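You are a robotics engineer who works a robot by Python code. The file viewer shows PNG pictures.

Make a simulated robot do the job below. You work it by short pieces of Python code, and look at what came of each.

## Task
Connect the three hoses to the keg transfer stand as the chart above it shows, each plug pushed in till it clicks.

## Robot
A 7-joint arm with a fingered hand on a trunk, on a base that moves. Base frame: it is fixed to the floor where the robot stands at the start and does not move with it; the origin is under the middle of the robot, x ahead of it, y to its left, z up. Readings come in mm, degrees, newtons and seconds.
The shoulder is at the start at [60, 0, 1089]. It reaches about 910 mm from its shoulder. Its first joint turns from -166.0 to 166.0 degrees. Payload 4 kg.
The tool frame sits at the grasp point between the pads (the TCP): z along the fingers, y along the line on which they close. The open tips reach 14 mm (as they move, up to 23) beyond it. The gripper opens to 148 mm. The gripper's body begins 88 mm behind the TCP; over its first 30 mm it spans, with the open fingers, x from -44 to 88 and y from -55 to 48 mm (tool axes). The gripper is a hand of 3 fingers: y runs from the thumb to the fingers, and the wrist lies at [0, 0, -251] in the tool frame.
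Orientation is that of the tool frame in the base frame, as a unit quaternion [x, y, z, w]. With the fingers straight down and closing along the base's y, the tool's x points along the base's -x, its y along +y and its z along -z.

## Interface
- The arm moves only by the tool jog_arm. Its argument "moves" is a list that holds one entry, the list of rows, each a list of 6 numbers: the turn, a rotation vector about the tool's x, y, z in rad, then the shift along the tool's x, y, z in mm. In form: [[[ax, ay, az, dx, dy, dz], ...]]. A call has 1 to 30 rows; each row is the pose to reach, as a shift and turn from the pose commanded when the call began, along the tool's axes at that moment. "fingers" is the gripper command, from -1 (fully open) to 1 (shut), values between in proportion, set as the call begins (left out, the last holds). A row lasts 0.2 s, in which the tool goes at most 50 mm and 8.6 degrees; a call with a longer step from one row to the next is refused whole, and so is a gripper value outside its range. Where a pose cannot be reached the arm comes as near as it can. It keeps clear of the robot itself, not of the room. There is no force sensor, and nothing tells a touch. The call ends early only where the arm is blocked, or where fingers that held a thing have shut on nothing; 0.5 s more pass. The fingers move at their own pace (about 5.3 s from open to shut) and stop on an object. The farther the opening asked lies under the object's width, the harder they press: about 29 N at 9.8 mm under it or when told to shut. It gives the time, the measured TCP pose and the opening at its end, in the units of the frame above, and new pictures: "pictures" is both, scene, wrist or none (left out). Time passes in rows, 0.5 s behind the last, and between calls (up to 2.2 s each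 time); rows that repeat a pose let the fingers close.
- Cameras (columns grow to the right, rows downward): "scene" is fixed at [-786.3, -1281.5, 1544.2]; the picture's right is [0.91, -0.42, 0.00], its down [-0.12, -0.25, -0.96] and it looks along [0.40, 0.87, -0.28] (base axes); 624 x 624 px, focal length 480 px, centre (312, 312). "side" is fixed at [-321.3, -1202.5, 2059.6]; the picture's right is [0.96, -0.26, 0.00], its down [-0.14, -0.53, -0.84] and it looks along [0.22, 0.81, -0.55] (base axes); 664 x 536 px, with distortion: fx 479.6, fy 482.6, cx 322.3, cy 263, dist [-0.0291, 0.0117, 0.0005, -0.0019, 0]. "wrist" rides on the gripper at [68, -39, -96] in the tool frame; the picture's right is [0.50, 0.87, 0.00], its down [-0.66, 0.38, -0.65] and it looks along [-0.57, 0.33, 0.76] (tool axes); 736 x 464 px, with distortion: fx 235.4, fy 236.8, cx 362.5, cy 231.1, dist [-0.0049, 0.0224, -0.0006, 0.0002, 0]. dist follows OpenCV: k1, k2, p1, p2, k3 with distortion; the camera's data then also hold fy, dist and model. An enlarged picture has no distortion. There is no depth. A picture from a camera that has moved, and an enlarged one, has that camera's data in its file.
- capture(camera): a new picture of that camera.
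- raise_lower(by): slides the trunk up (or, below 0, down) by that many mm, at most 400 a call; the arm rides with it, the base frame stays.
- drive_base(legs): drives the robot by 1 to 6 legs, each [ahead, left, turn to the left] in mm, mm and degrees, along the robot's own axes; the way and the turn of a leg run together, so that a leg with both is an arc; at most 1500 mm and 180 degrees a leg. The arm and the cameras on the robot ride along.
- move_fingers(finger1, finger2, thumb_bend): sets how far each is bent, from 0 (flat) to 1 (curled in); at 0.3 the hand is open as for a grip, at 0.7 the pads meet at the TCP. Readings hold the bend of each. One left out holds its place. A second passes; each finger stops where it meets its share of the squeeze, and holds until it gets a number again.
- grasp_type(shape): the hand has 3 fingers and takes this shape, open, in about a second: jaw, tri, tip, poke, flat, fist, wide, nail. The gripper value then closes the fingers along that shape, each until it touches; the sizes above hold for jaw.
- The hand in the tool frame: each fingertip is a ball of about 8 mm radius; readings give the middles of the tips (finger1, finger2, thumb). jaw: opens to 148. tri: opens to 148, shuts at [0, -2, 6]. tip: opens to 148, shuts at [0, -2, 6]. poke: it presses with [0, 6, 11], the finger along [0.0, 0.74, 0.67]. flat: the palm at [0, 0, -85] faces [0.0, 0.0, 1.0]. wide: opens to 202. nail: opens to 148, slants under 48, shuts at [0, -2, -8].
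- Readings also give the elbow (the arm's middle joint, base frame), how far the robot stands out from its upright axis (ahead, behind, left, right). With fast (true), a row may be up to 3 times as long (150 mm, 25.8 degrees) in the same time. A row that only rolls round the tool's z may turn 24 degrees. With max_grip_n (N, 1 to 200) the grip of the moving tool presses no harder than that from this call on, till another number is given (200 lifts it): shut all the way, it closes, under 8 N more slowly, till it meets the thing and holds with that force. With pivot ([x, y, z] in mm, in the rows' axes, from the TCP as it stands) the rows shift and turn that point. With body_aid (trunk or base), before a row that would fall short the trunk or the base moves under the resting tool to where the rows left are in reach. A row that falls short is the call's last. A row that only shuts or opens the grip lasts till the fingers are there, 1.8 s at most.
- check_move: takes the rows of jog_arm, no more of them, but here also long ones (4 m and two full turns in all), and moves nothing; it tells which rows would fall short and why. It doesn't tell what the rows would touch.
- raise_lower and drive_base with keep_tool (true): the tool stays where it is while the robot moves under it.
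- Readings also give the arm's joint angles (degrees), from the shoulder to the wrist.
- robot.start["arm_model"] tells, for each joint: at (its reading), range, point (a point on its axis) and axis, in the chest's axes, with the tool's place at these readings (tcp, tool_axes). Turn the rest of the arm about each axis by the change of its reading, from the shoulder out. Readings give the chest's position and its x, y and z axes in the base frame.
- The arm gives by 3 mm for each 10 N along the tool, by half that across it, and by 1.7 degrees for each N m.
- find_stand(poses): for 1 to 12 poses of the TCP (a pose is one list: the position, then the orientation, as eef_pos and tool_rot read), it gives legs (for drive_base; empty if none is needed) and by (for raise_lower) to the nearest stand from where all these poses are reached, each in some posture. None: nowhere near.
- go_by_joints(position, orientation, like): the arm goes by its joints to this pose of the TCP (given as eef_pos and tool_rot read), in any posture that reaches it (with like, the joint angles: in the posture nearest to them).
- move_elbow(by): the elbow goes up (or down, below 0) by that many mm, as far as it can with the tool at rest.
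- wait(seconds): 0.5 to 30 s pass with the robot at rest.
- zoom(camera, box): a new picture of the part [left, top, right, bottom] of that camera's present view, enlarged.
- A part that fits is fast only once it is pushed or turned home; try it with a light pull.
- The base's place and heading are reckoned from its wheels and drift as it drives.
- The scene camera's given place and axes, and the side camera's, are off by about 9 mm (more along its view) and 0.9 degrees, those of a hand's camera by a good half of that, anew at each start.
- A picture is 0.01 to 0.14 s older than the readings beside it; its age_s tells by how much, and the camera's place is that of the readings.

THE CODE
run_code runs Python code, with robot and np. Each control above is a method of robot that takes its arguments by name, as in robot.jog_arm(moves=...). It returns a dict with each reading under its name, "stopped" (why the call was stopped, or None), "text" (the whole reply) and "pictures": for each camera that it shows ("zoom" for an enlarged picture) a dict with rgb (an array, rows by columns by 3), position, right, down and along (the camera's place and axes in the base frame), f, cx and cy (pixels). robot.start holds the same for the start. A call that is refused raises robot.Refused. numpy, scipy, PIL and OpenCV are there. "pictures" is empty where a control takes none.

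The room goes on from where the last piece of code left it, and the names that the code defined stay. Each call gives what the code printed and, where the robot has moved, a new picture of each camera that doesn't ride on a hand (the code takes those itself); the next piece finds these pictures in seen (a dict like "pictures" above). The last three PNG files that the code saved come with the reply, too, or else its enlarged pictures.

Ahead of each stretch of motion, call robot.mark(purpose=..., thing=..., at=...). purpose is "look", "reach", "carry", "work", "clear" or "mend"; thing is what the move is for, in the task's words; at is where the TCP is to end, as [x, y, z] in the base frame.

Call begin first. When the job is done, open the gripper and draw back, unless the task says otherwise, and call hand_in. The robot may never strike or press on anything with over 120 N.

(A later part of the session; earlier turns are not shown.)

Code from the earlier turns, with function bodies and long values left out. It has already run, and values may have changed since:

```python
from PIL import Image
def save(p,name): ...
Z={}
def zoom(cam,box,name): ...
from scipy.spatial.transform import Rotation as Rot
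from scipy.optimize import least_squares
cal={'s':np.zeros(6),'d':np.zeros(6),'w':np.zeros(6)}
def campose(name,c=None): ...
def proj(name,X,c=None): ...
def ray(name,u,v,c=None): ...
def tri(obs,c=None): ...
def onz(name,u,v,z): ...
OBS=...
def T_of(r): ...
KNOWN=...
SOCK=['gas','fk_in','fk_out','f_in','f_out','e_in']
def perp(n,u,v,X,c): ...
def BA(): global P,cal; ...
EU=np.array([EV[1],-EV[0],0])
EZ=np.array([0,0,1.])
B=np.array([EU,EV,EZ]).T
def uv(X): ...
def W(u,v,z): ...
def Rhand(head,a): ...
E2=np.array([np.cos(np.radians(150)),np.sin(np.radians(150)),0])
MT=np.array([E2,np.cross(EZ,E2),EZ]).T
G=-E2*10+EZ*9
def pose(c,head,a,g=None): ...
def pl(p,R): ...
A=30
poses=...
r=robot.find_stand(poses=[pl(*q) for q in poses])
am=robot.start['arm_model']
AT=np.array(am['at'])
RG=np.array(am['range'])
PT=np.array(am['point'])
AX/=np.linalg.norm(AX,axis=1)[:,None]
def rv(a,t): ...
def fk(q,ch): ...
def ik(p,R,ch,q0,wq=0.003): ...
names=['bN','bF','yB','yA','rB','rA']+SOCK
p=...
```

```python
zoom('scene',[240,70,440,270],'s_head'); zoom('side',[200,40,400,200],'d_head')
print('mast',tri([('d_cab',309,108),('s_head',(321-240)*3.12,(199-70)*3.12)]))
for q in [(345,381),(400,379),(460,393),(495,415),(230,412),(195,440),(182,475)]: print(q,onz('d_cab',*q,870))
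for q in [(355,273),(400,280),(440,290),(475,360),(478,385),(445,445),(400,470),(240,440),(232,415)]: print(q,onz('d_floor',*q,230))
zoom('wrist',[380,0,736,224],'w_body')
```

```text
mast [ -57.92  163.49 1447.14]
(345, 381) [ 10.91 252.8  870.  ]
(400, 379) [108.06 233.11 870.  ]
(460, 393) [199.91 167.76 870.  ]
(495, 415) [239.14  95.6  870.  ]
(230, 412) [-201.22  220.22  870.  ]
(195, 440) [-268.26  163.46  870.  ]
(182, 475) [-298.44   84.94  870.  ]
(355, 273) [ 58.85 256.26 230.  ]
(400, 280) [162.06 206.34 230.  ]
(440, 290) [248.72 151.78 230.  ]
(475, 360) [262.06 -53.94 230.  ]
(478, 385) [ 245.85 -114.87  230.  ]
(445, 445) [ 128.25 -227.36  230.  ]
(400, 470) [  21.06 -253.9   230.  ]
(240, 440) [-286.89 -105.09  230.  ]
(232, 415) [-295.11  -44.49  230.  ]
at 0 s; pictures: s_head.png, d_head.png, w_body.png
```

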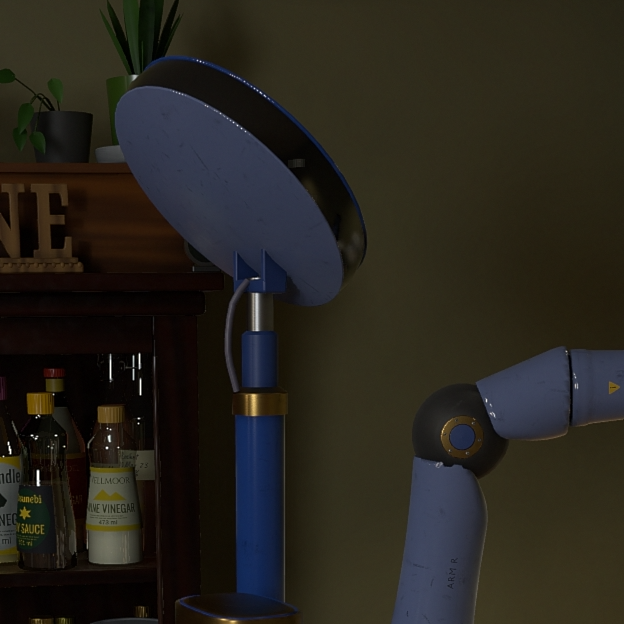

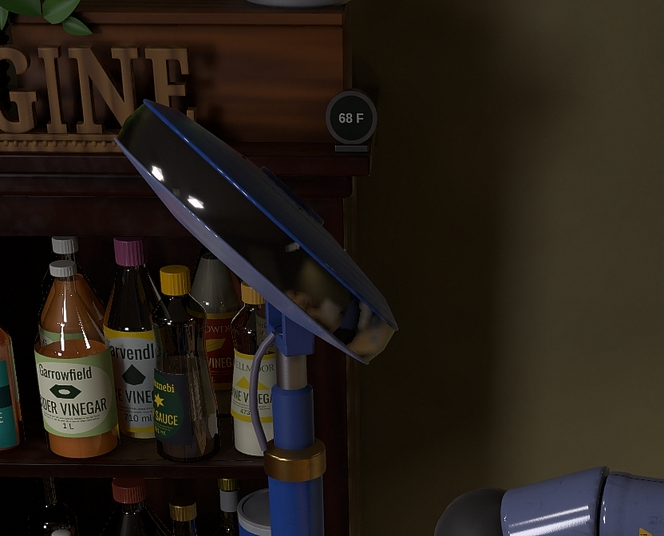

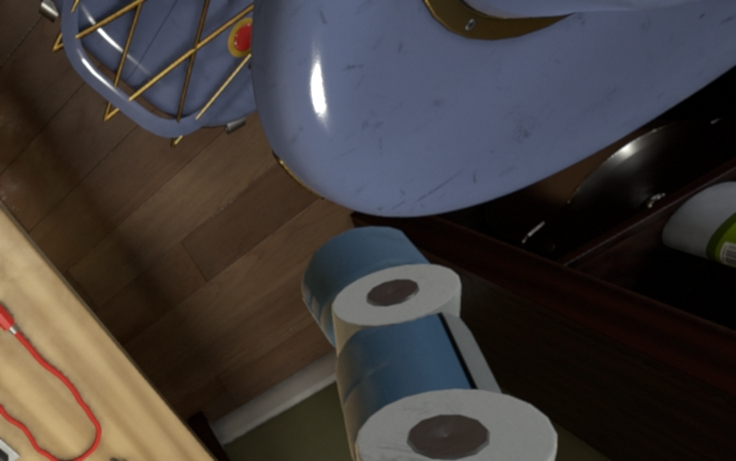

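```python
ch=(W(150,400,1089),B)
for n,(p,R) in zip(names,poses):
    best=min((ik(p,R,ch,np.array([0,40,0,70,0,60,j7])) for j7 in (-120,0,120)),key=lambda t:t[1]); print(n,best[0].round(0),round(best[1],1))
    assert best[1]<1
th=np.arctan2(EU[1],EU[0]); M=np.array([[np.sin(th),-(1-np.cos(th))],[1-np.cos(th),np.sin(th)]])/th
al=np.linalg.solve(M,W(145,400,0)[:2]); print(al)
robot.mark(purpose='reach',thing='blue hose plug',at=[float(x) for x in pose((531,731,860),184,30)[0]])
r=robot.drive_base(legs=[[float(al[0]),float(al[1]),float(np.degrees(th))]]); print(r['text'])
w=robot.capture(camera='wrist'); save(w['pictures']['wrist'],'c.png')
```

```text
bN [-34.  62.   6.  76.  12.  68. 147.] 0.0
bF [-41.  71.   6.  57.  13.  77. 154.] 0.0
yB [-16.  43.  -1. 126. -75.  30.  98.] 0.0
yA [-21.  40.  -8. 142.  81. -25. -55.] 0.0
rB [ 24.  50. -10. 107. -62.  23.  64.] 0.0
rA [-22.  49.   3. 107. -25.  52. 105.] 0.0
gas [-42.  57.  -1.  45. -22.  57. -10.] 0.0
fk_in [-33.  43.   1.  71. -25.  43. -11.] 0.0
fk_out [-27.  37.   2.  81. -25.  37. -15.] 0.0
f_in [-15.  31.   4.  92. -22.  30. -25.] 0.0
f_out [ -7.  28.   6.  96. -19.  27. -34.] 0.0
e_in [ -2.  27.  -9.  98.  14.  25. -76.] 0.0
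[200.5  376.87]
clock: 3.0
eef_pos: [532.2, 60.5, 1232.1]
tool_rot: [0.147, 0.989, -0.001, 0.0]
opening: 147.6
shape: jaw
bend: [0.3, 0.3, 0.3]
fingertips: [[70.6, 41.2, 5.3], [-70.9, 41.6, 5.8], [-0.3, -82.2, 6.5]]
joint angles: [29.1, -2.3, -3.0, 88.8, -0.1, 93.4, -122.1]
elbow: [323.3, 300.9, 1428.4]
trunk travel left (down, up): [-524.0, 66.0]
robot x, y, heading: [249.2, 340.6, -17.0]
stands out: [433.0, 336.0, 334.0, 323.0]
chest position: [249.9, 338.8, 1088.9]
chest axes: [[0.957, -0.2902, 0.0], [0.2902, 0.957, 0.0001], [-0.0001, -0.0001, 1.0]]
at 3 s; pictures: scene, side, c.png
```

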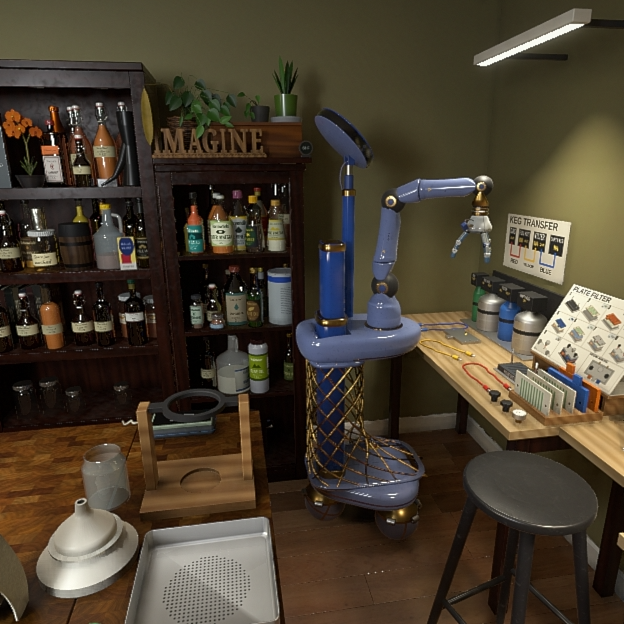

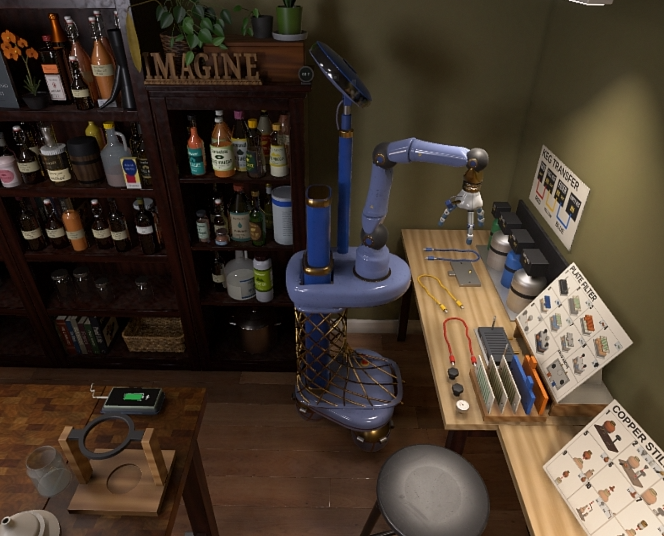

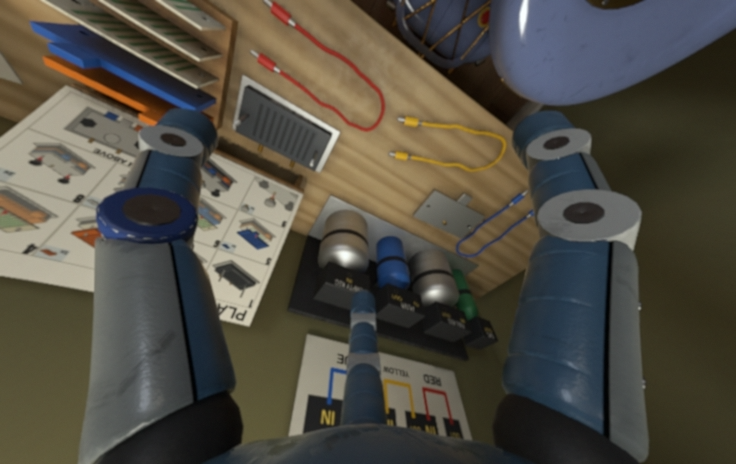

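```python
RD={'1':r}
zoom('wrist',[325,250,500,360],'w1_sock'); zoom('wrist',[380,105,560,245],'w1_yb'); zoom('wrist',[235,0,355,80],'w1_red')
for n in ['w1_sock','w1_yb','w1_red']:
    print(n,{k:proj(n,P[k]).round(0).tolist() for k in P if (0<proj(n,P[k])).all() and (proj(n,P[k])<[736,464]).all()})
```

```text
w1_sock {'gas': [693.0, 313.0], 'fk_in': [588.0, 277.0], 'fk_out': [519.0, 252.0], 'f_in': [395.0, 208.0], 'f_out': [314.0, 180.0], 'e_in': [120.0, 111.0]}
w1_yb {'yA_c': [183.0, 59.0], 'yA_t': [138.0, 51.0], 'yB_c': [151.0, 171.0], 'yB_t': [109.0, 163.0], 'bF_c': [593.0, 348.0], 'bF_t': [626.0, 320.0], 'bN_c': [535.0, 310.0], 'bN_t': [569.0, 279.0], 'h1': [241.0, 337.0], 'h2': [377.0, 403.0], 'pin': [297.0, 394.0]}
w1_red {'rA_c': [310.0, 114.0], 'rA_t': [207.0, 33.0], 'rB_c': [224.0, 388.0], 'rB_t': [127.0, 317.0]}
at 3 s; pictures: w1_sock.png, w1_yb.png, w1_red.png
```

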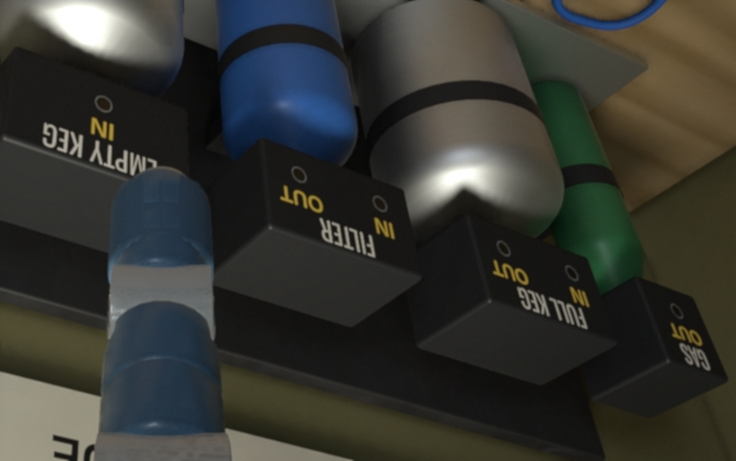

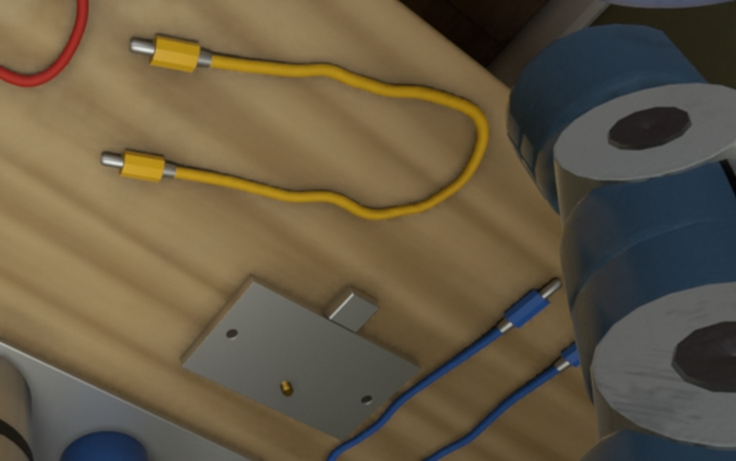

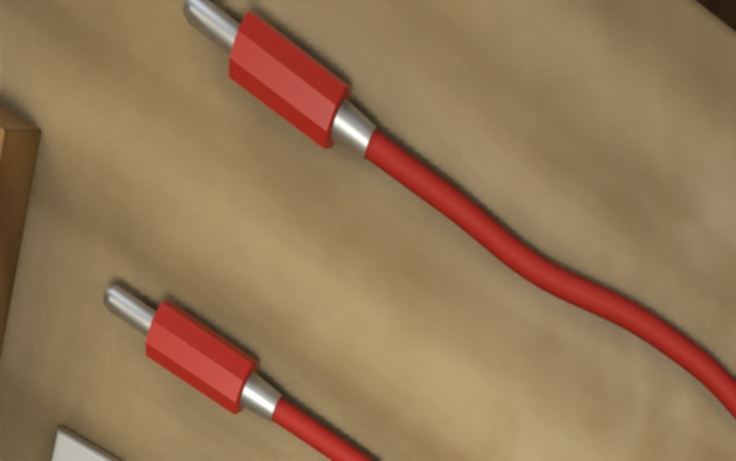

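```python
cal['o']=np.zeros(3); BASE=np.array([249.5,339.5,0])
def odo(p,R,c=None):
    o=(c or cal)['o']; Q=rv(EZ,np.radians(o[2])); return BASE+Q@(np.asarray(p)-BASE)+[o[0],o[1],0],Q@R
def unodo(p,R):
    o=cal['o']; Q=rv(EZ,np.radians(o[2])); return BASE+Q.T@(np.asarray(p)-BASE-[o[0],o[1],0]),Q.T@R
def rawcam(name):
    p=Z[name]
    if 'R' not in p:
        U,_,Vt=np.linalg.svd(np.array([p['right'],p['down'],p['along']]).T); p['R']=U@Vt
    return np.array(p['position']),p['R']
def campose(name,c=None):
    c=c or cal; k=c[name[0]]; o,R=rawcam(name)
    if name[0]=='w' and name[1]!='_': o,R=odo(o,R,c)
    return o+R@k[:3], R@Rot.from_rotvec(np.radians(k[3:])).as_matrix()
def add(n,**kw):
    for k,(u,v) in kw.items(): OBS.setdefault(k,[]).append((n,u,v))
add('w1_sock',gas=(677,311),fk_in=(572.5,273),fk_out=(503.5,248),f_in=(380,204),f_out=(299,175),e_in=(103.5,103.5))
add('w1_yb',yA_c=(176,53),yA_t=(131,44),yB_c=(143,166),yB_t=(102,158),bN_c=(526,309),bN_t=(559,281),h1=(232,333.5),h2=(367,400),pin=(287,390))
add('w1_red',rA_c=(289,80),rB_c=(202,356),rB_t=(107,291))
KNOWN2=[]
def BA(show=True):
    global cal,P
    keys=list(OBS)
    x0=np.concatenate([cal['s'],cal['d'],cal['w'],cal['o']]+[tri(OBS[k]) for k in keys])
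    def un(x): return {'s':x[:6],'d':x[6:12],'w':x[12:18],'o':x[18:21]},{k:x[21+3*i:24+3*i] for i,k in enumerate(keys)}
    def f(x):
        c,Pp=un(x); r=list(c['o']/[10,10,1]); cp={}
        def perp(n,u,v,X):
            if n not in cp: cp[n]=campose(n,c)
            o,R=cp[n]; p=Z[n]; q=(X-o)@R; d=np.linalg.norm(q)
            return np.array([q[0]-q[2]*(u-p['cx'])/p['f'], q[1]-q[2]*(v-p['cy'])/p['f']])*q[2]/d,d
        for k,s in (('s',1),('d',1),('w',0.55)):
            r+=list(c[k][:3]/(np.array([6,6,10])*s))+list(c[k][3:]/(0.6*s))
        for k in keys:
            for n,u,v in OBS[k]:
                e,d=perp(n,u,v,Pp[k]); r+=list(e/max(0.4,1.2*d/Z[n]['f']))
        for n,u,v,X,s in KNOWN: r+=list(perp(n,u,v,X)[0]/s)
        for n,u,v,X,s in KNOWN2: r+=list(perp(n,u,v,odo(X,np.eye(3),c)[0])[0]/s)
        zs=np.array([Pp[k][2] for k in keys if k[-2:] in('_c','_t')]); r+=list((zs-zs.mean())/0.5)
        zs=np.array([Pp[k][2] for k in SOCK]); r+=list((zs-zs.mean())/0.2)
        return np.array(r)
    s=least_squares(f,x0,loss='soft_l1'); cal,P=un(s.x); print('cost',s.cost,len(s.fun),cal)
    if show:
        for k,o in OBS.items(): print(k,uv(P[k]),[ (proj(n,P[k])-[u,v]).round(1).tolist() for n,u,v in o][-4:])
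BA()
p,R=pose((531,731,850),184,30)
ch=(np.array(r['chest position']),np.array(r['chest axes']).T)
q,e=ik(*unodo(p,R),ch,np.array([-30,50,0,80,10,70,140])); print(q,e)
q0=np.array(r['joint angles'])
for t in np.linspace(0,1,6): print(uv(fk(q0+(q-q0)*t,ch)[0]))
```

```text
cost 19.950602420308474 229 {'s': array([ 0.84,  2.37, 14.51, -0.36,  0.59,  0.67]), 'd': array([ 0.96,  0.59,  3.17, -0.82,  0.03, -0.19]), 'w': array([-0.74,  0.88,  4.54, -0.15,  0.09, -0.23]), 'o': array([1.21, 2.74, 0.63])}
gas [816.27 812.66 984.78] [[-0.3, 0.6], [0.4, 0.4], [0.2, 0.2], [0.2, 0.4]]
fk_in [816.32 713.67 984.78] [[0.1, 0.1], [-0.4, 0.2], [-0.4, -0.4], [0.2, 0.7]]
fk_out [815.94 652.69 984.76] [[0.3, -0.2], [-0.5, 0.3], [0.1, 0.1], [-0.0, 0.3]]
f_in [816.17 553.49 984.78] [[0.3, -0.0], [0.2, -0.0], [0.5, -0.3], [-0.0, -0.0]]
f_out [816.16 493.76 984.78] [[0.2, -0.0], [0.0, -0.6], [-0.1, -0.4], [0.1, -0.2]]
e_in [815.9  364.02 984.76] [[0.1, -0.0], [-0.5, -0.1], [-0.2, 0.2]]
yA_c [516.15 349.67 769.23] [[-0.3, -0.0], [-0.9, -0.1], [-0.9, 1.3], [-0.5, -0.3]]
yA_t [526.83 320.15 769.3 ] [[-0.3, 0.5], [0.4, -0.3], [0.5, 0.2], [-0.6, -0.1]]
yB_c [591.07 377.42 769.16] [[-0.2, -0.4], [-0.7, -0.0], [-0.8, 0.9], [-0.3, -0.4]]
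yB_t [601.41 347.43 769.28] [[-0.7, 0.8], [0.2, -0.5], [-0.1, 1.1], [-0.8, -0.3]]
bF_c [532.1  810.62 769.33] [[-0.8, 0.1], [0.4, -0.1], [-1.1, -0.3]]
bF_t [499.4  808.6  769.24] [[0.4, 0.0], [-0.0, -0.2], [0.8, -0.5]]
bN_c [530.68 731.92 769.3 ] [[-0.2, 0.1], [-0.3, -0.3], [0.1, 0.4]]
bN_t [497.98 730.49 769.11] [[0.3, -0.9], [1.0, -0.3], [0.6, -1.5], [0.7, -1.6]]
rA_c [492.97  48.75 769.51] [[0.5, 0.0], [-0.3, 1.3], [-0.0, -0.1], [1.5, 0.2]]
rA_t [490.77  17.77 769.12] [[-0.6, -2.0], [-1.4, -0.3]]
rB_c [572.55  44.64 769.65] [[-0.3, 0.3], [-0.0, 1.8], [0.4, -0.7], [0.3, 1.5]]
rB_t [570.14  13.52 769.04] [[0.3, -0.9], [-0.4, 1.0], [-0.1, -1.8]]
h1 [671.95 530.24 774.8 ] [[0.2, 0.0], [-0.0, -0.4], [0.1, -0.5], [0.1, 0.1]]
h2 [667.45 686.9  774.22] [[0.0, -0.1], [0.1, -0.3], [-0.0, 0.2]]
pin [690.14 606.48 785.58] [[0.6, -0.2], [-0.5, 1.2], [0.7, 0.2], [0.3, 0.5]]
gauge [ 477.71 -183.09  794.4 ] [[0.5, -0.1], [0.8, -0.3]]
rod2 [677.56  38.54 857.12] [[-0.4, -0.2], [0.8, 0.0], [0.2, -0.4]]
knob1 [477.04 -34.03 791.71] [[-0.3, -0.7], [0.4, 1.3], [0.4, 0.1]]
[-36.4   53.24   1.84  77.1   15.14  75.72 146.61] 5.715059613605677e-05
[ 494.35  207.28 1232.33]
[ 579.88  281.59 1173.37]
[ 633.2   386.14 1104.66]
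[ 644.03  506.51 1028.36]
[608.53 625.02 946.88]
[530.1  723.5  862.79]
at 3 s; pictures: none, as the robot has not moved
```

```python
def mark(purpose,thing,p): robot.mark(purpose=purpose,thing=thing,at=[float(x) for x in unodo(p,np.eye(3))[0]])
mark('reach','blue hose plug',pose((531,732,770),183,30)[0])
r=robot.grasp_type(shape='wide'); print(r['bend'],r['fingertips'])
p,R=pose((531,732,840),183,30); v_=pl(*unodo(p,R))
r=robot.go_by_joints(position=v_[:3],orientation=v_[3:],like=[float(x) for x in q]); print(r['stopped'])
CMD=(p,R)
r=robot.move_fingers(finger1=0.6,thumb_bend=0.6); print(r['text']); print(v_)
w=robot.capture(camera='wrist'); save(w['pictures']['wrist'],'c.png')
zoom('scene',[400,250,500,350],'s_t'); zoom('side',[395,185,505,275],'d_t')
```

```text
[0.04, 0.04, 0.0] [[94.8, 55.0, -12.0], [-95.0, 54.0, -12.2], [-0.2, -108.4, -13.2]]
None
clock: 9.8
eef_pos: [711.1, 547.9, 852.8]
tool_rot: [0.896, -0.362, -0.256, 0.038]
opening: 70.7
shape: fingers
bend: [0.5, 0.04, 0.3]
fingertips: [[36.9, 20.6, 13.5], [-96.0, 55.4, -11.6], [-0.2, -56.0, 14.1]]
joint angles: [-36.9, 54.3, 0.8, 77.1, 16.4, 74.7, 146.5]
elbow: [581.7, 422.3, 1255.1]
trunk travel left (down, up): [-524.0, 66.0]
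robot x, y, heading: [249.0, 340.3, -17.0]
stands out: [569.0, 336.0, 398.0, 323.0]
chest position: [249.9, 338.9, 1089.1]
chest axes: [[0.957, -0.2901, -0.0001], [0.2901, 0.957, -0.0002], [0.0001, 0.0001, 1.0]]
[710.9681047036956, 548.2198811557159, 852.7942286340599, 0.8961928492487421, -0.3603485518878087, -0.2562398261416551, 0.03644790263753215]
at 10 s; pictures: scene, side, c.png, s_t.png, d_t.png
```

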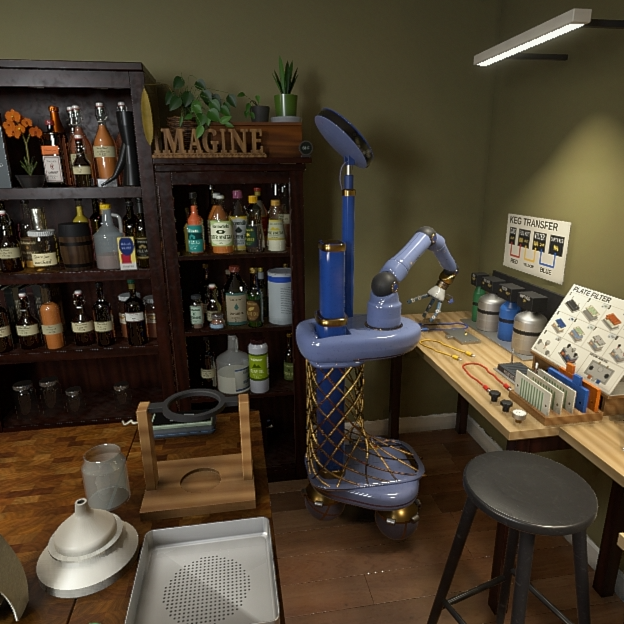

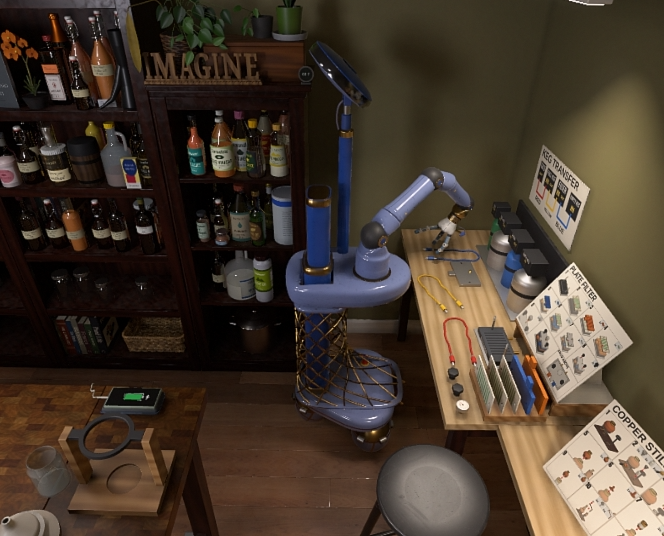

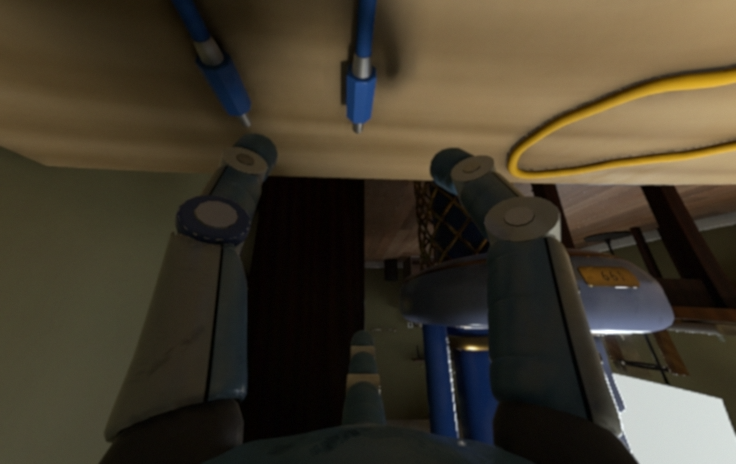

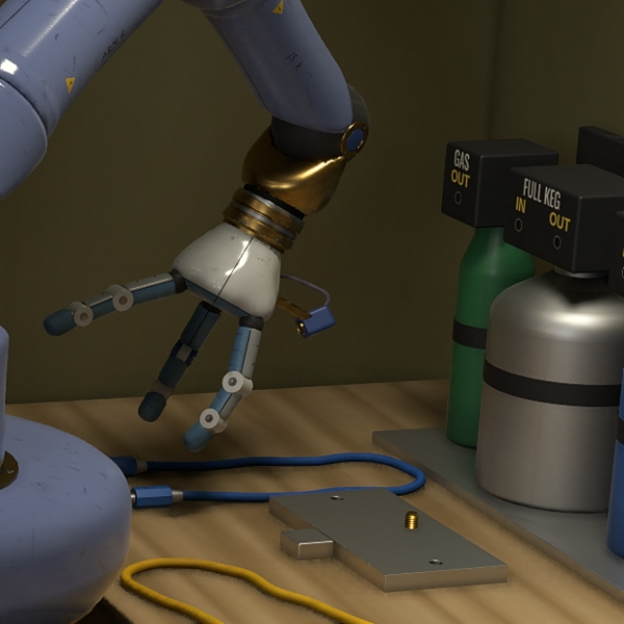

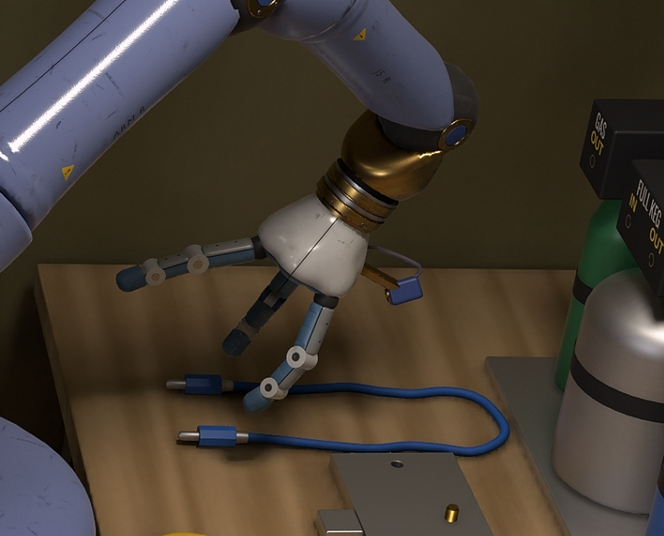

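```python
print(w.keys())
r=robot.wait(seconds=0.5); print(r['text']); RD['2']=r
def bright(n,g=0.6): Image.fromarray((255*(Z[n]['rgb']/255.)**g).astype('uint8')).save(n+'.png')
zoom('wrist',[170,20,490,222],'w2_a'); bright('w2_a')
zoom('wrist',[290,48,430,140],'w2_b'); bright('w2_b')
zoom('side',[410,215,470,265],'d2_a'); bright('d2_a')
```

```text
dict_keys(['stopped', 'text', 'taken', 'pictures'])
clock: 10.3
eef_pos: [711.1, 547.9, 852.8]
tool_rot: [0.896, -0.362, -0.256, 0.038]
opening: 51.9
shape: fingers
bend: [0.57, 0.04, 0.35]
fingertips: [[27.1, 15.8, 7.3], [-96.0, 55.4, -11.6], [0.1, -46.6, 13.0]]
joint angles: [-36.9, 54.3, 0.8, 77.1, 16.4, 74.7, 146.5]
elbow: [581.7, 422.3, 1255.1]
trunk travel left (down, up): [-524.0, 66.0]
robot x, y, heading: [249.0, 340.3, -17.0]
stands out: [569.0, 336.0, 400.0, 323.0]
chest position: [249.9, 338.9, 1089.1]
chest axes: [[0.957, -0.2901, -0.0001], [0.2901, 0.957, -0.0002], [0.0001, 0.0001, 1.0]]
at 10 s; pictures: scene, side, w2_a.png, w2_b.png, d2_a.png
```

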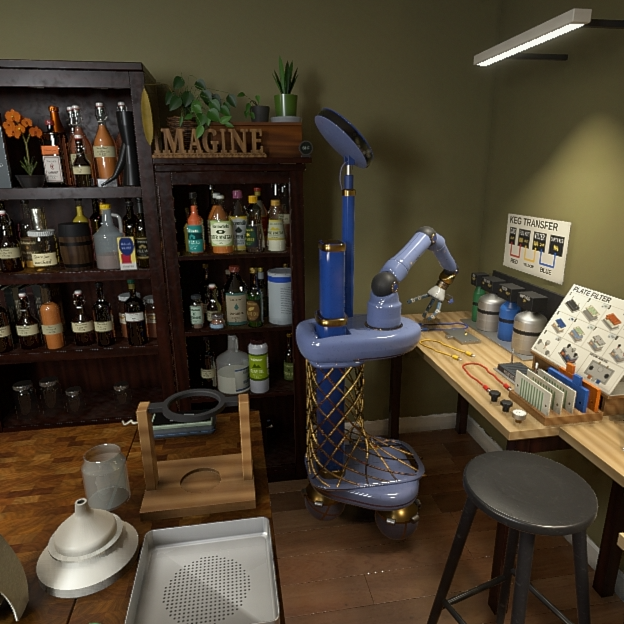

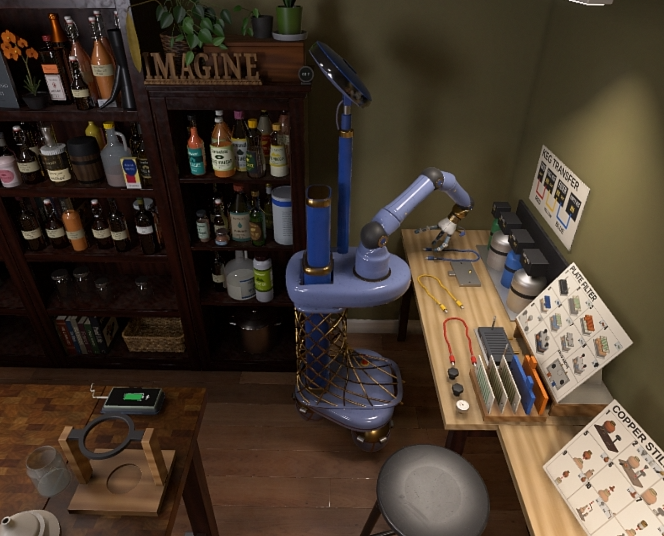

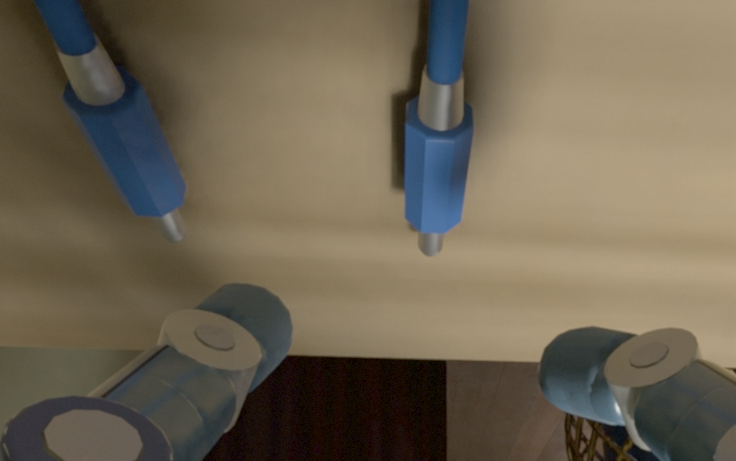

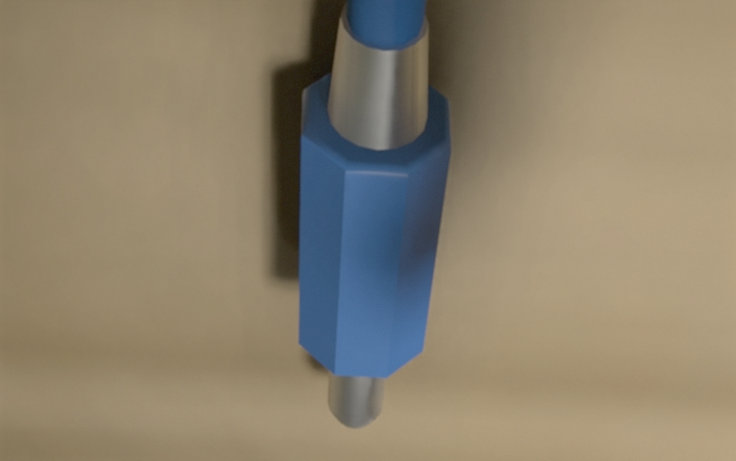

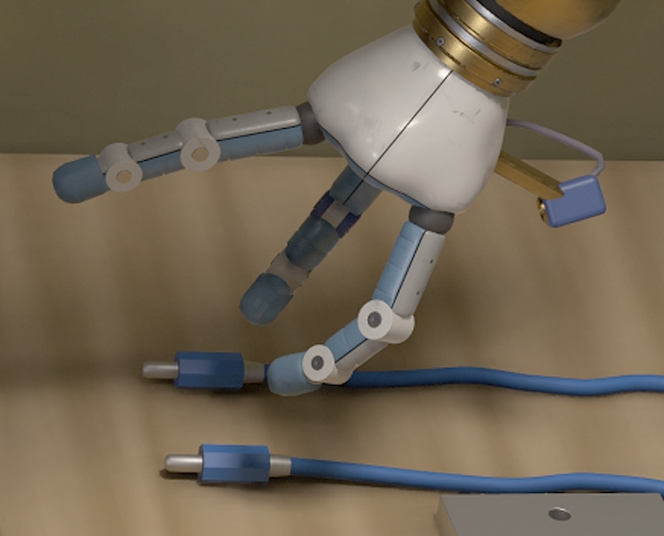

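```python
for i in range(2):
    r=robot.wait(seconds=1.0); print(r['clock'],r['bend'],r['fingertips'],r['opening'])
zoom('wrist',[170,20,530,250],'w2_c'); bright('w2_c')
zoom('side',[410,215,470,265],'d2_b'); bright('d2_b')
zoom('scene',[402,275,462,335],'s2_b'); bright('s2_b')
```

```text
11.3 [0.6, 0.04, 0.6] [[24.2, 12.5, 5.9], [-96.0, 55.4, -11.6], [-0.1, -27.4, 5.4]] 31.5
12.3 [0.6, 0.04, 0.6] [[24.2, 12.5, 5.9], [-96.0, 55.4, -11.6], [-0.1, -27.4, 5.4]] 31.5
at 12 s; pictures: scene, side, w2_c.png, d2_b.png, s2_b.png
```

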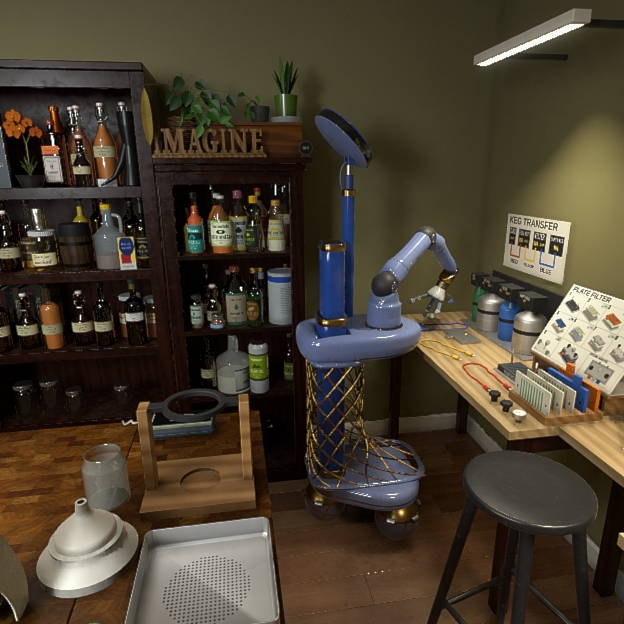

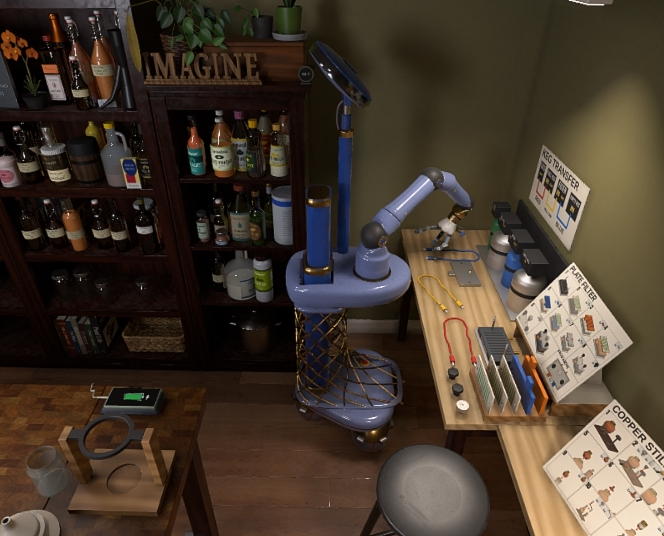

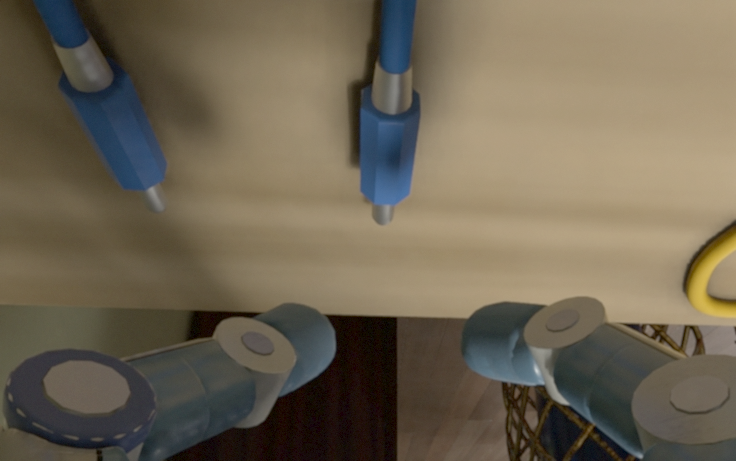

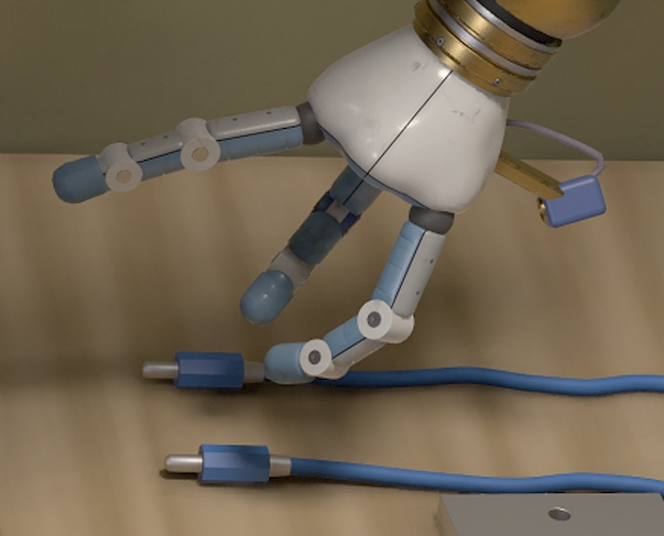

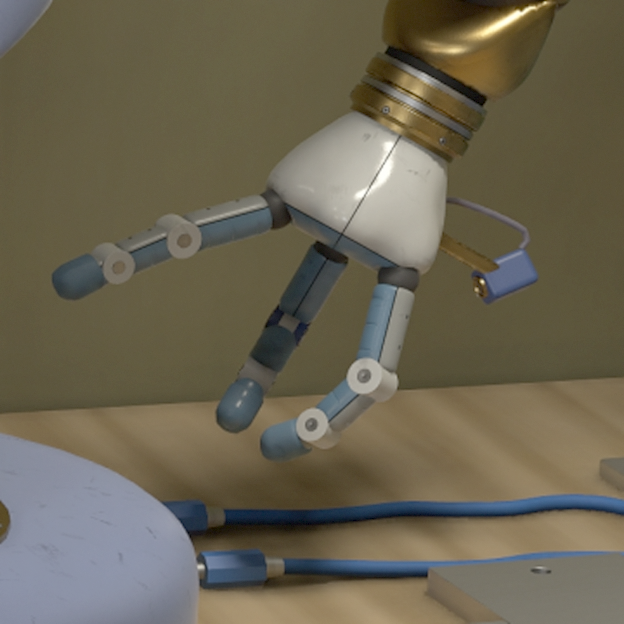

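```python
import cv2
RD['2']=r
PW,PL,PIN=17.0,30.0,18.0
def plugR(head,pitch=0,roll=0): return B@Rot.from_euler('ZYX',[head,-pitch,roll],degrees=True).as_matrix()
def vert(end,k,w=None,L=None):
    "k: corner at 22.5+45k degrees from the plug's left toward its top"
    w=w or PW; L=L or PL; a=np.radians(22.5+45*k); rr=w/2/np.cos(np.pi/8)
    return np.array([end*L/2,rr*np.cos(a),rr*np.sin(a)])
ob=[(-1,2,347,163),(-1,1,408,166),(-1,3,302,133),(-1,0,451,142),(-1,4,302,89),(-1,-1,447,97),(1,2,336,375),(1,1,388,378),(1,3,299,344),(1,0,424,350)]
def f(x):
    R=plugR(x[2],x[3],x[4]); c=W(x[0],x[1],769.3)
    return np.concatenate([proj('w2_b',c+R@vert(e,k,x[5],x[6]))-[u,v] for e,k,u,v in ob]+[[x[3]/0.5]])
s=least_squares(f,[531,732,183,0,0,17,30]); print(s.x,s.fun)
def overlay(n,plugs=(),balls=(),pts=(),g=0.6,out=None):
    im=(255*(Z[n]['rgb']/255.)**g).astype('uint8').copy(); I=lambda q:tuple(int(round(a*16)) for a in q)
    for c,R in plugs:
        for e in(-1,1):
            for k in range(8): cv2.line(im,I(proj(n,c+R@vert(e,k))),I(proj(n,c+R@vert(e,k+1))),(0,255,0),1,cv2.LINE_AA,4)
        cv2.line(im,I(proj(n,c+R@[-25,0,0])),I(proj(n,c+R@[PL/2+PIN,0,0])),(255,0,255),1,cv2.LINE_AA,4)
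    o,Rc=campose(n)
    for b in balls:
        d=(b-o)/np.linalg.norm(b-o); e1=np.cross(d,Rc[:,1]); e1/=np.linalg.norm(e1); e2=np.cross(d,e1)
        q=[I(proj(n,b+8*(np.cos(t)*e1+np.sin(t)*e2))) for t in np.linspace(0,2*np.pi,30)]
        cv2.polylines(im,[np.array(q,np.int32)],True,(255,255,0),1,cv2.LINE_AA,4)
    for X in pts: cv2.circle(im,I(proj(n,X)),40,(0,255,255),1,cv2.LINE_AA,4)
    Image.fromarray(im).save((out or n)+'.png')
def tipsW(r):
    p,R=odo(*T_of(r)); return [p+R@np.array(t) for t in r['fingertips']]
pg=[(W(s.x[0],s.x[1],769.3),plugR(*s.x[2:5])),(P['bF_c'],plugR(183.5))]
for n in ['w2_c','d2_b','s2_b']: overlay(n,pg,tipsW(r))
print([uv(t) for t in tipsW(r)])
for n,rr in (('w_red',robot.start),('w1_red',RD['1']),('w2_c',r)):
    p,R=T_of(rr); o,Rc=rawcam(n); print((o-p)@R,Rot.from_matrix(R.T@Rc).as_euler('ZXZ',degrees=True))
```

```text
[528.37 734.2  178.97   1.23  -1.03  16.16  29.11] [-0.78  2.33  0.35  2.62  0.16 -1.48 -0.72 -2.37  0.37 -0.67  0.93 -0.32  0.33 -0.26 -0.33 -1.21  0.99  1.07 -1.35  0.19  2.47]
[array([538.02, 708.96, 840.43]), array([436.99, 727.18, 918.24]), array([534.99, 755.58, 841.23])]
[ 67.7  -39.69 -97.32] [-120.07   40.88 -179.9 ]
[ 67.84 -38.59 -96.14] [-120.14   40.8  -179.78]
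[ 67.99 -39.87 -95.82] [-119.99   40.85  179.94]
at 12 s; pictures: w2_c.png, d2_b.png, s2_b.png
```

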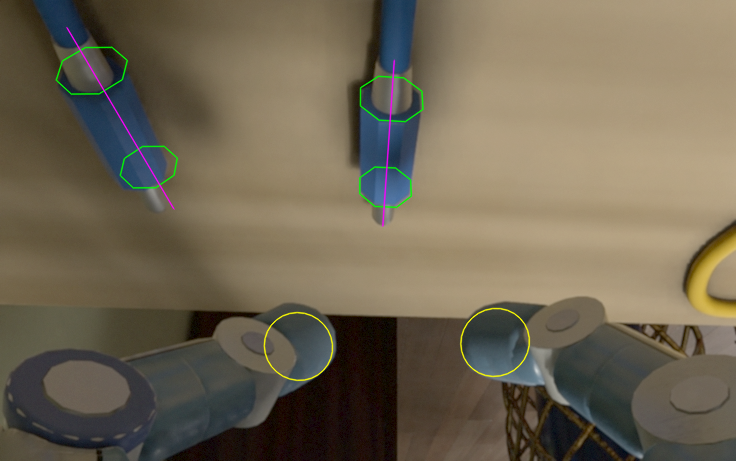

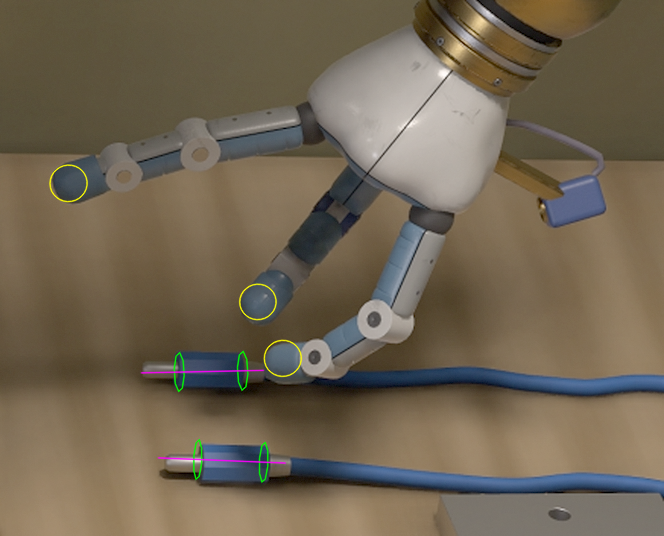

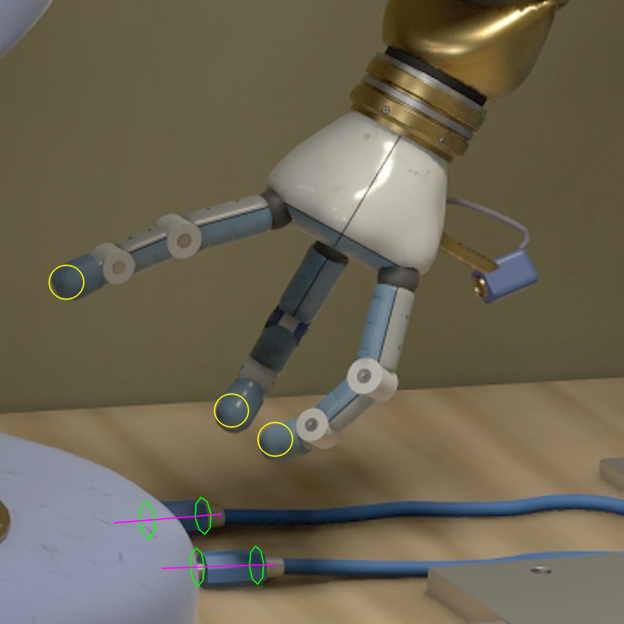

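```python
PW=16.2
cN=W(s.x[0],s.x[1],769.3)
add('w2_b',bN_c=tuple(proj('w2_b',cN)))
add('d2_b',bN_c=(234,464),bF_c=(209,370)); add('s2_b',bN_c=(233,568))
for k in ['bN_t','bF_t','rA_t']: OBS.pop(k)
p,R=T_of(RD['2']); tp=[p+R@np.array(t) for t in RD['2']['fingertips']]
KNOWN2+=[('s2_b',277,441,tp[0],1),('s2_b',70,282,tp[1],1),('s2_b',233,414,tp[2],1),('d2_b',284,361,tp[0],1),('d2_b',72,184,tp[1],1),('d2_b',259,304,tp[2],1)]
o,Rc=rawcam('w2_c'); dn=o-(p+R@np.array([67.9,-39.2,-96.]))
KNOWN2+=[('w2_c',498,341,tp[0]+dn,0.6),('w2_c',300,343,tp[2]+dn,0.6)]
BA()
for n,u,v,X,sg in KNOWN2: print(n,proj(n,odo(X,np.eye(3))[0])-[u,v])
```

```text
cost 23.09325516746657 232 {'s': array([ 2.14,  3.83, 10.93, -0.29,  0.5 ,  0.7 ]), 'd': array([ 1.68,  2.85,  0.59, -0.73, -0.03, -0.2 ]), 'w': array([-1.64,  0.99,  3.59, -0.14,  0.25, -0.17]), 'o': array([1.  , 2.69, 0.65])}
gas [815.59 814.7  985.45] [[0.0, 0.7], [0.4, 0.2], [0.5, 0.0], [0.4, 0.2]]
fk_in [815.57 715.13 985.44] [[0.4, 0.2], [-0.4, 0.1], [-0.2, -0.5], [0.4, 0.6]]
fk_out [815.16 653.83 985.43] [[0.7, -0.2], [-0.5, 0.3], [0.2, 0.1], [0.2, 0.2]]
f_in [815.32 554.2  985.44] [[0.6, -0.1], [0.1, 0.0], [0.6, -0.3], [0.1, -0.1]]
f_out [815.26 494.26 985.44] [[0.6, -0.1], [-0.0, -0.6], [0.0, -0.4], [0.2, -0.3]]
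e_in [814.94 364.23 985.42] [[0.2, -0.3], [-0.7, -0.1], [-0.2, 0.2]]
yA_c [515.02 350.39 769.44] [[-0.2, 0.0], [-1.1, -0.1], [-1.1, 1.0], [-0.4, -0.2]]
yA_t [525.75 320.85 769.51] [[-0.2, 0.5], [0.2, -0.3], [0.3, 0.0], [-0.4, 0.0]]
yB_c [590.   378.26 769.37] [[-0.0, -0.4], [-0.9, -0.1], [-1.0, 0.8], [-0.2, -0.3]]
yB_t [600.38 348.21 769.49] [[-0.6, 0.7], [0.0, -0.5], [-0.2, 0.9], [-0.7, -0.3]]
bF_c [530.61 813.55 769.57] [[-1.3, 0.2], [-0.1, -0.5], [-1.1, -0.6], [0.5, 0.2]]
bN_c [529.   734.31 769.39] [[0.4, 0.3], [3.0, -2.2], [0.7, -1.1], [-1.1, -0.7]]
rA_c [492.13  48.98 769.6 ] [[0.5, -0.4], [-0.4, 1.1], [-0.3, -0.1], [1.6, 0.1]]
rB_c [571.77  44.95 769.7 ] [[-0.3, -0.1], [-0.1, 1.6], [0.2, -0.7], [0.1, 1.4]]
rB_t [569.37  13.86 769.18] [[0.1, -1.3], [-0.6, 1.2], [-0.2, -1.9]]
h1 [670.87 531.48 775.11] [[0.4, 0.0], [-0.2, -0.4], [0.0, -0.6], [0.1, 0.2]]
h2 [666.2  688.58 774.69] [[0.1, -0.1], [0.1, -0.5], [0.0, 0.2]]
pin [689.06 607.95 785.96] [[0.8, -0.2], [-0.7, 1.2], [0.6, 0.1], [0.4, 0.6]]
gauge [ 477.2  -183.14  793.94] [[0.4, -0.1], [0.6, -0.2]]
rod2 [677.08  38.93 856.9 ] [[-0.4, -0.2], [0.8, 0.0], [0.1, -0.3]]
knob1 [476.37 -33.81 791.41] [[-0.3, -0.7], [0.4, 1.3], [0.3, 0.1]]
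s2_b [ 1.14 -0.05]
s2_b [-0.63  2.16]
s2_b [ 1.48 -1.78]
d2_b [ 0.66 -0.36]
d2_b [-1.5   1.77]
d2_b [0.78 0.33]
w2_c [-4.58 -0.32]
w2_c [-0.86  1.81]
at 12 s; pictures: none, as the robot has not moved
```

```python
from scipy.interpolate import PchipInterpolator
CO=[np.array(v_[:3]),Rot.from_quat(v_[3:]).as_matrix()]   # commanded pose, in the robot's own reckoning
G=-E2*9.25+EZ*5.8
def state(p=None,R=None):
    "pinch point u,v,z, heading, lean of the commanded pose"
    if p is None: p,R=odo(*CO)
    c=uv(p+R@G); z=uv(R[:,2]); l=uv(R@MT[:,1])
    return np.array([*c,np.degrees(np.arctan2(l[0],-l[1])),np.degrees(np.arccos(-z[2]))])
def rows_of(ps):
    out=[]
    for p,R in ps:
        p,R=unodo(p,R); out.append([float(x) for x in list(Rot.from_matrix(CO[1].T@R).as_rotvec())+list(CO[1].T@(p-CO[0]))])
    return out
def plan(wps,step=40,ang=8,n=None):
    s0=state(); wps=np.array(wps,float); s0[3]+=360*round((HEAD[0]-s0[3])/360)
    Wp=np.vstack([s0,wps]); dd=np.diff(Wp,axis=0)
    L=np.maximum(np.maximum(np.linalg.norm(dd[:,:3],axis=1)/step,np.linalg.norm(dd[:,3:],axis=1)/ang),1e-3)
    t=np.r_[0,np.cumsum(L)]; f=PchipInterpolator(t,Wp); k=n or max(1,int(np.ceil(t[-1])))
    while True:
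        v=np.ones(k)
        if k>=6: v[[0,1,-2,-1]]=[0.35,0.75,0.7,0.3]
        elif k>=3: v[[0,-1]]=[0.6,0.5]
        sts=f(np.cumsum(v)/v.sum()*t[-1]); ps=[pose(x[:3],x[3],x[4]) for x in sts]; al=[odo(*CO)]+ps
        if all(np.linalg.norm(a[0]-b[0])<=min(49,step*1.2) and np.degrees(Rot.from_matrix(a[1].T@b[1]).magnitude())<8.5 for a,b in zip(al,al[1:])): return ps,sts
        k+=1
HEAD=[183]
def go(wps,step=40,ang=8,n=None,**kw):
    global r
    ps,sts=plan(wps,step,ang,n)
    for i in range(0,len(ps),30):
        r=robot.jog_arm(moves=[rows_of(ps[i:i+30])],**kw); CO[:]=unodo(*ps[i:i+30][-1]); HEAD[0]=sts[i:i+30][-1][3]
        if r['stopped']: print('STOPPED',r['text']); CO[:]=T_of(r); break
    rep(); return r
def rep(): print('t',r['clock'],'cmd',state(),'meas',state(*odo(*T_of(r))),'q',r['joint angles'],'bend',r['bend'],r['fingertips'],'open',r['opening'],'trunk',r['trunk travel left (down, up)'])
print(state())
r=robot.move_fingers(finger1=0.615,thumb_bend=0.615)
go([[531,734.3,790,180,30],[531,734.3,771.0,180,30]],step=20)
RD['3']=r; print([uv(t) for t in tipsW(r)])
pg=[(P['bN_c'],plugR(179.5))]
zoom('wrist',[275,135,450,245],'w3_a'); zoom('side',[410,228,455,265],'d3_a'); zoom('scene',[402,295,447,340],'s3_a')
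for n in ['w3_a','d3_a','s3_a']: overlay(n,pg,tipsW(r))
```

```text
[ 531.65  732.07  843.15 -176.98   30.  ]
t 14.3 cmd [531.  734.3 771.  180.   30. ] meas [532.1  733.89 771.56 179.71  29.95] q [-36.6, 62.2, 0.6, 75.7, 18.6, 67.8, 146.1] bend [0.61, 0.04, 0.61] [[22.0, 13.0, 6.2], [-96.0, 55.4, -11.6], [0.3, -24.4, 6.2]] open 27.7 trunk [-524.0, 66.0]
[array([534.66, 711.63, 769.51]), array([436.74, 734.24, 846.59]), array([534.79, 754.87, 769.65])]
at 14 s; pictures: scene, side, w3_a.png, d3_a.png, s3_a.png
```

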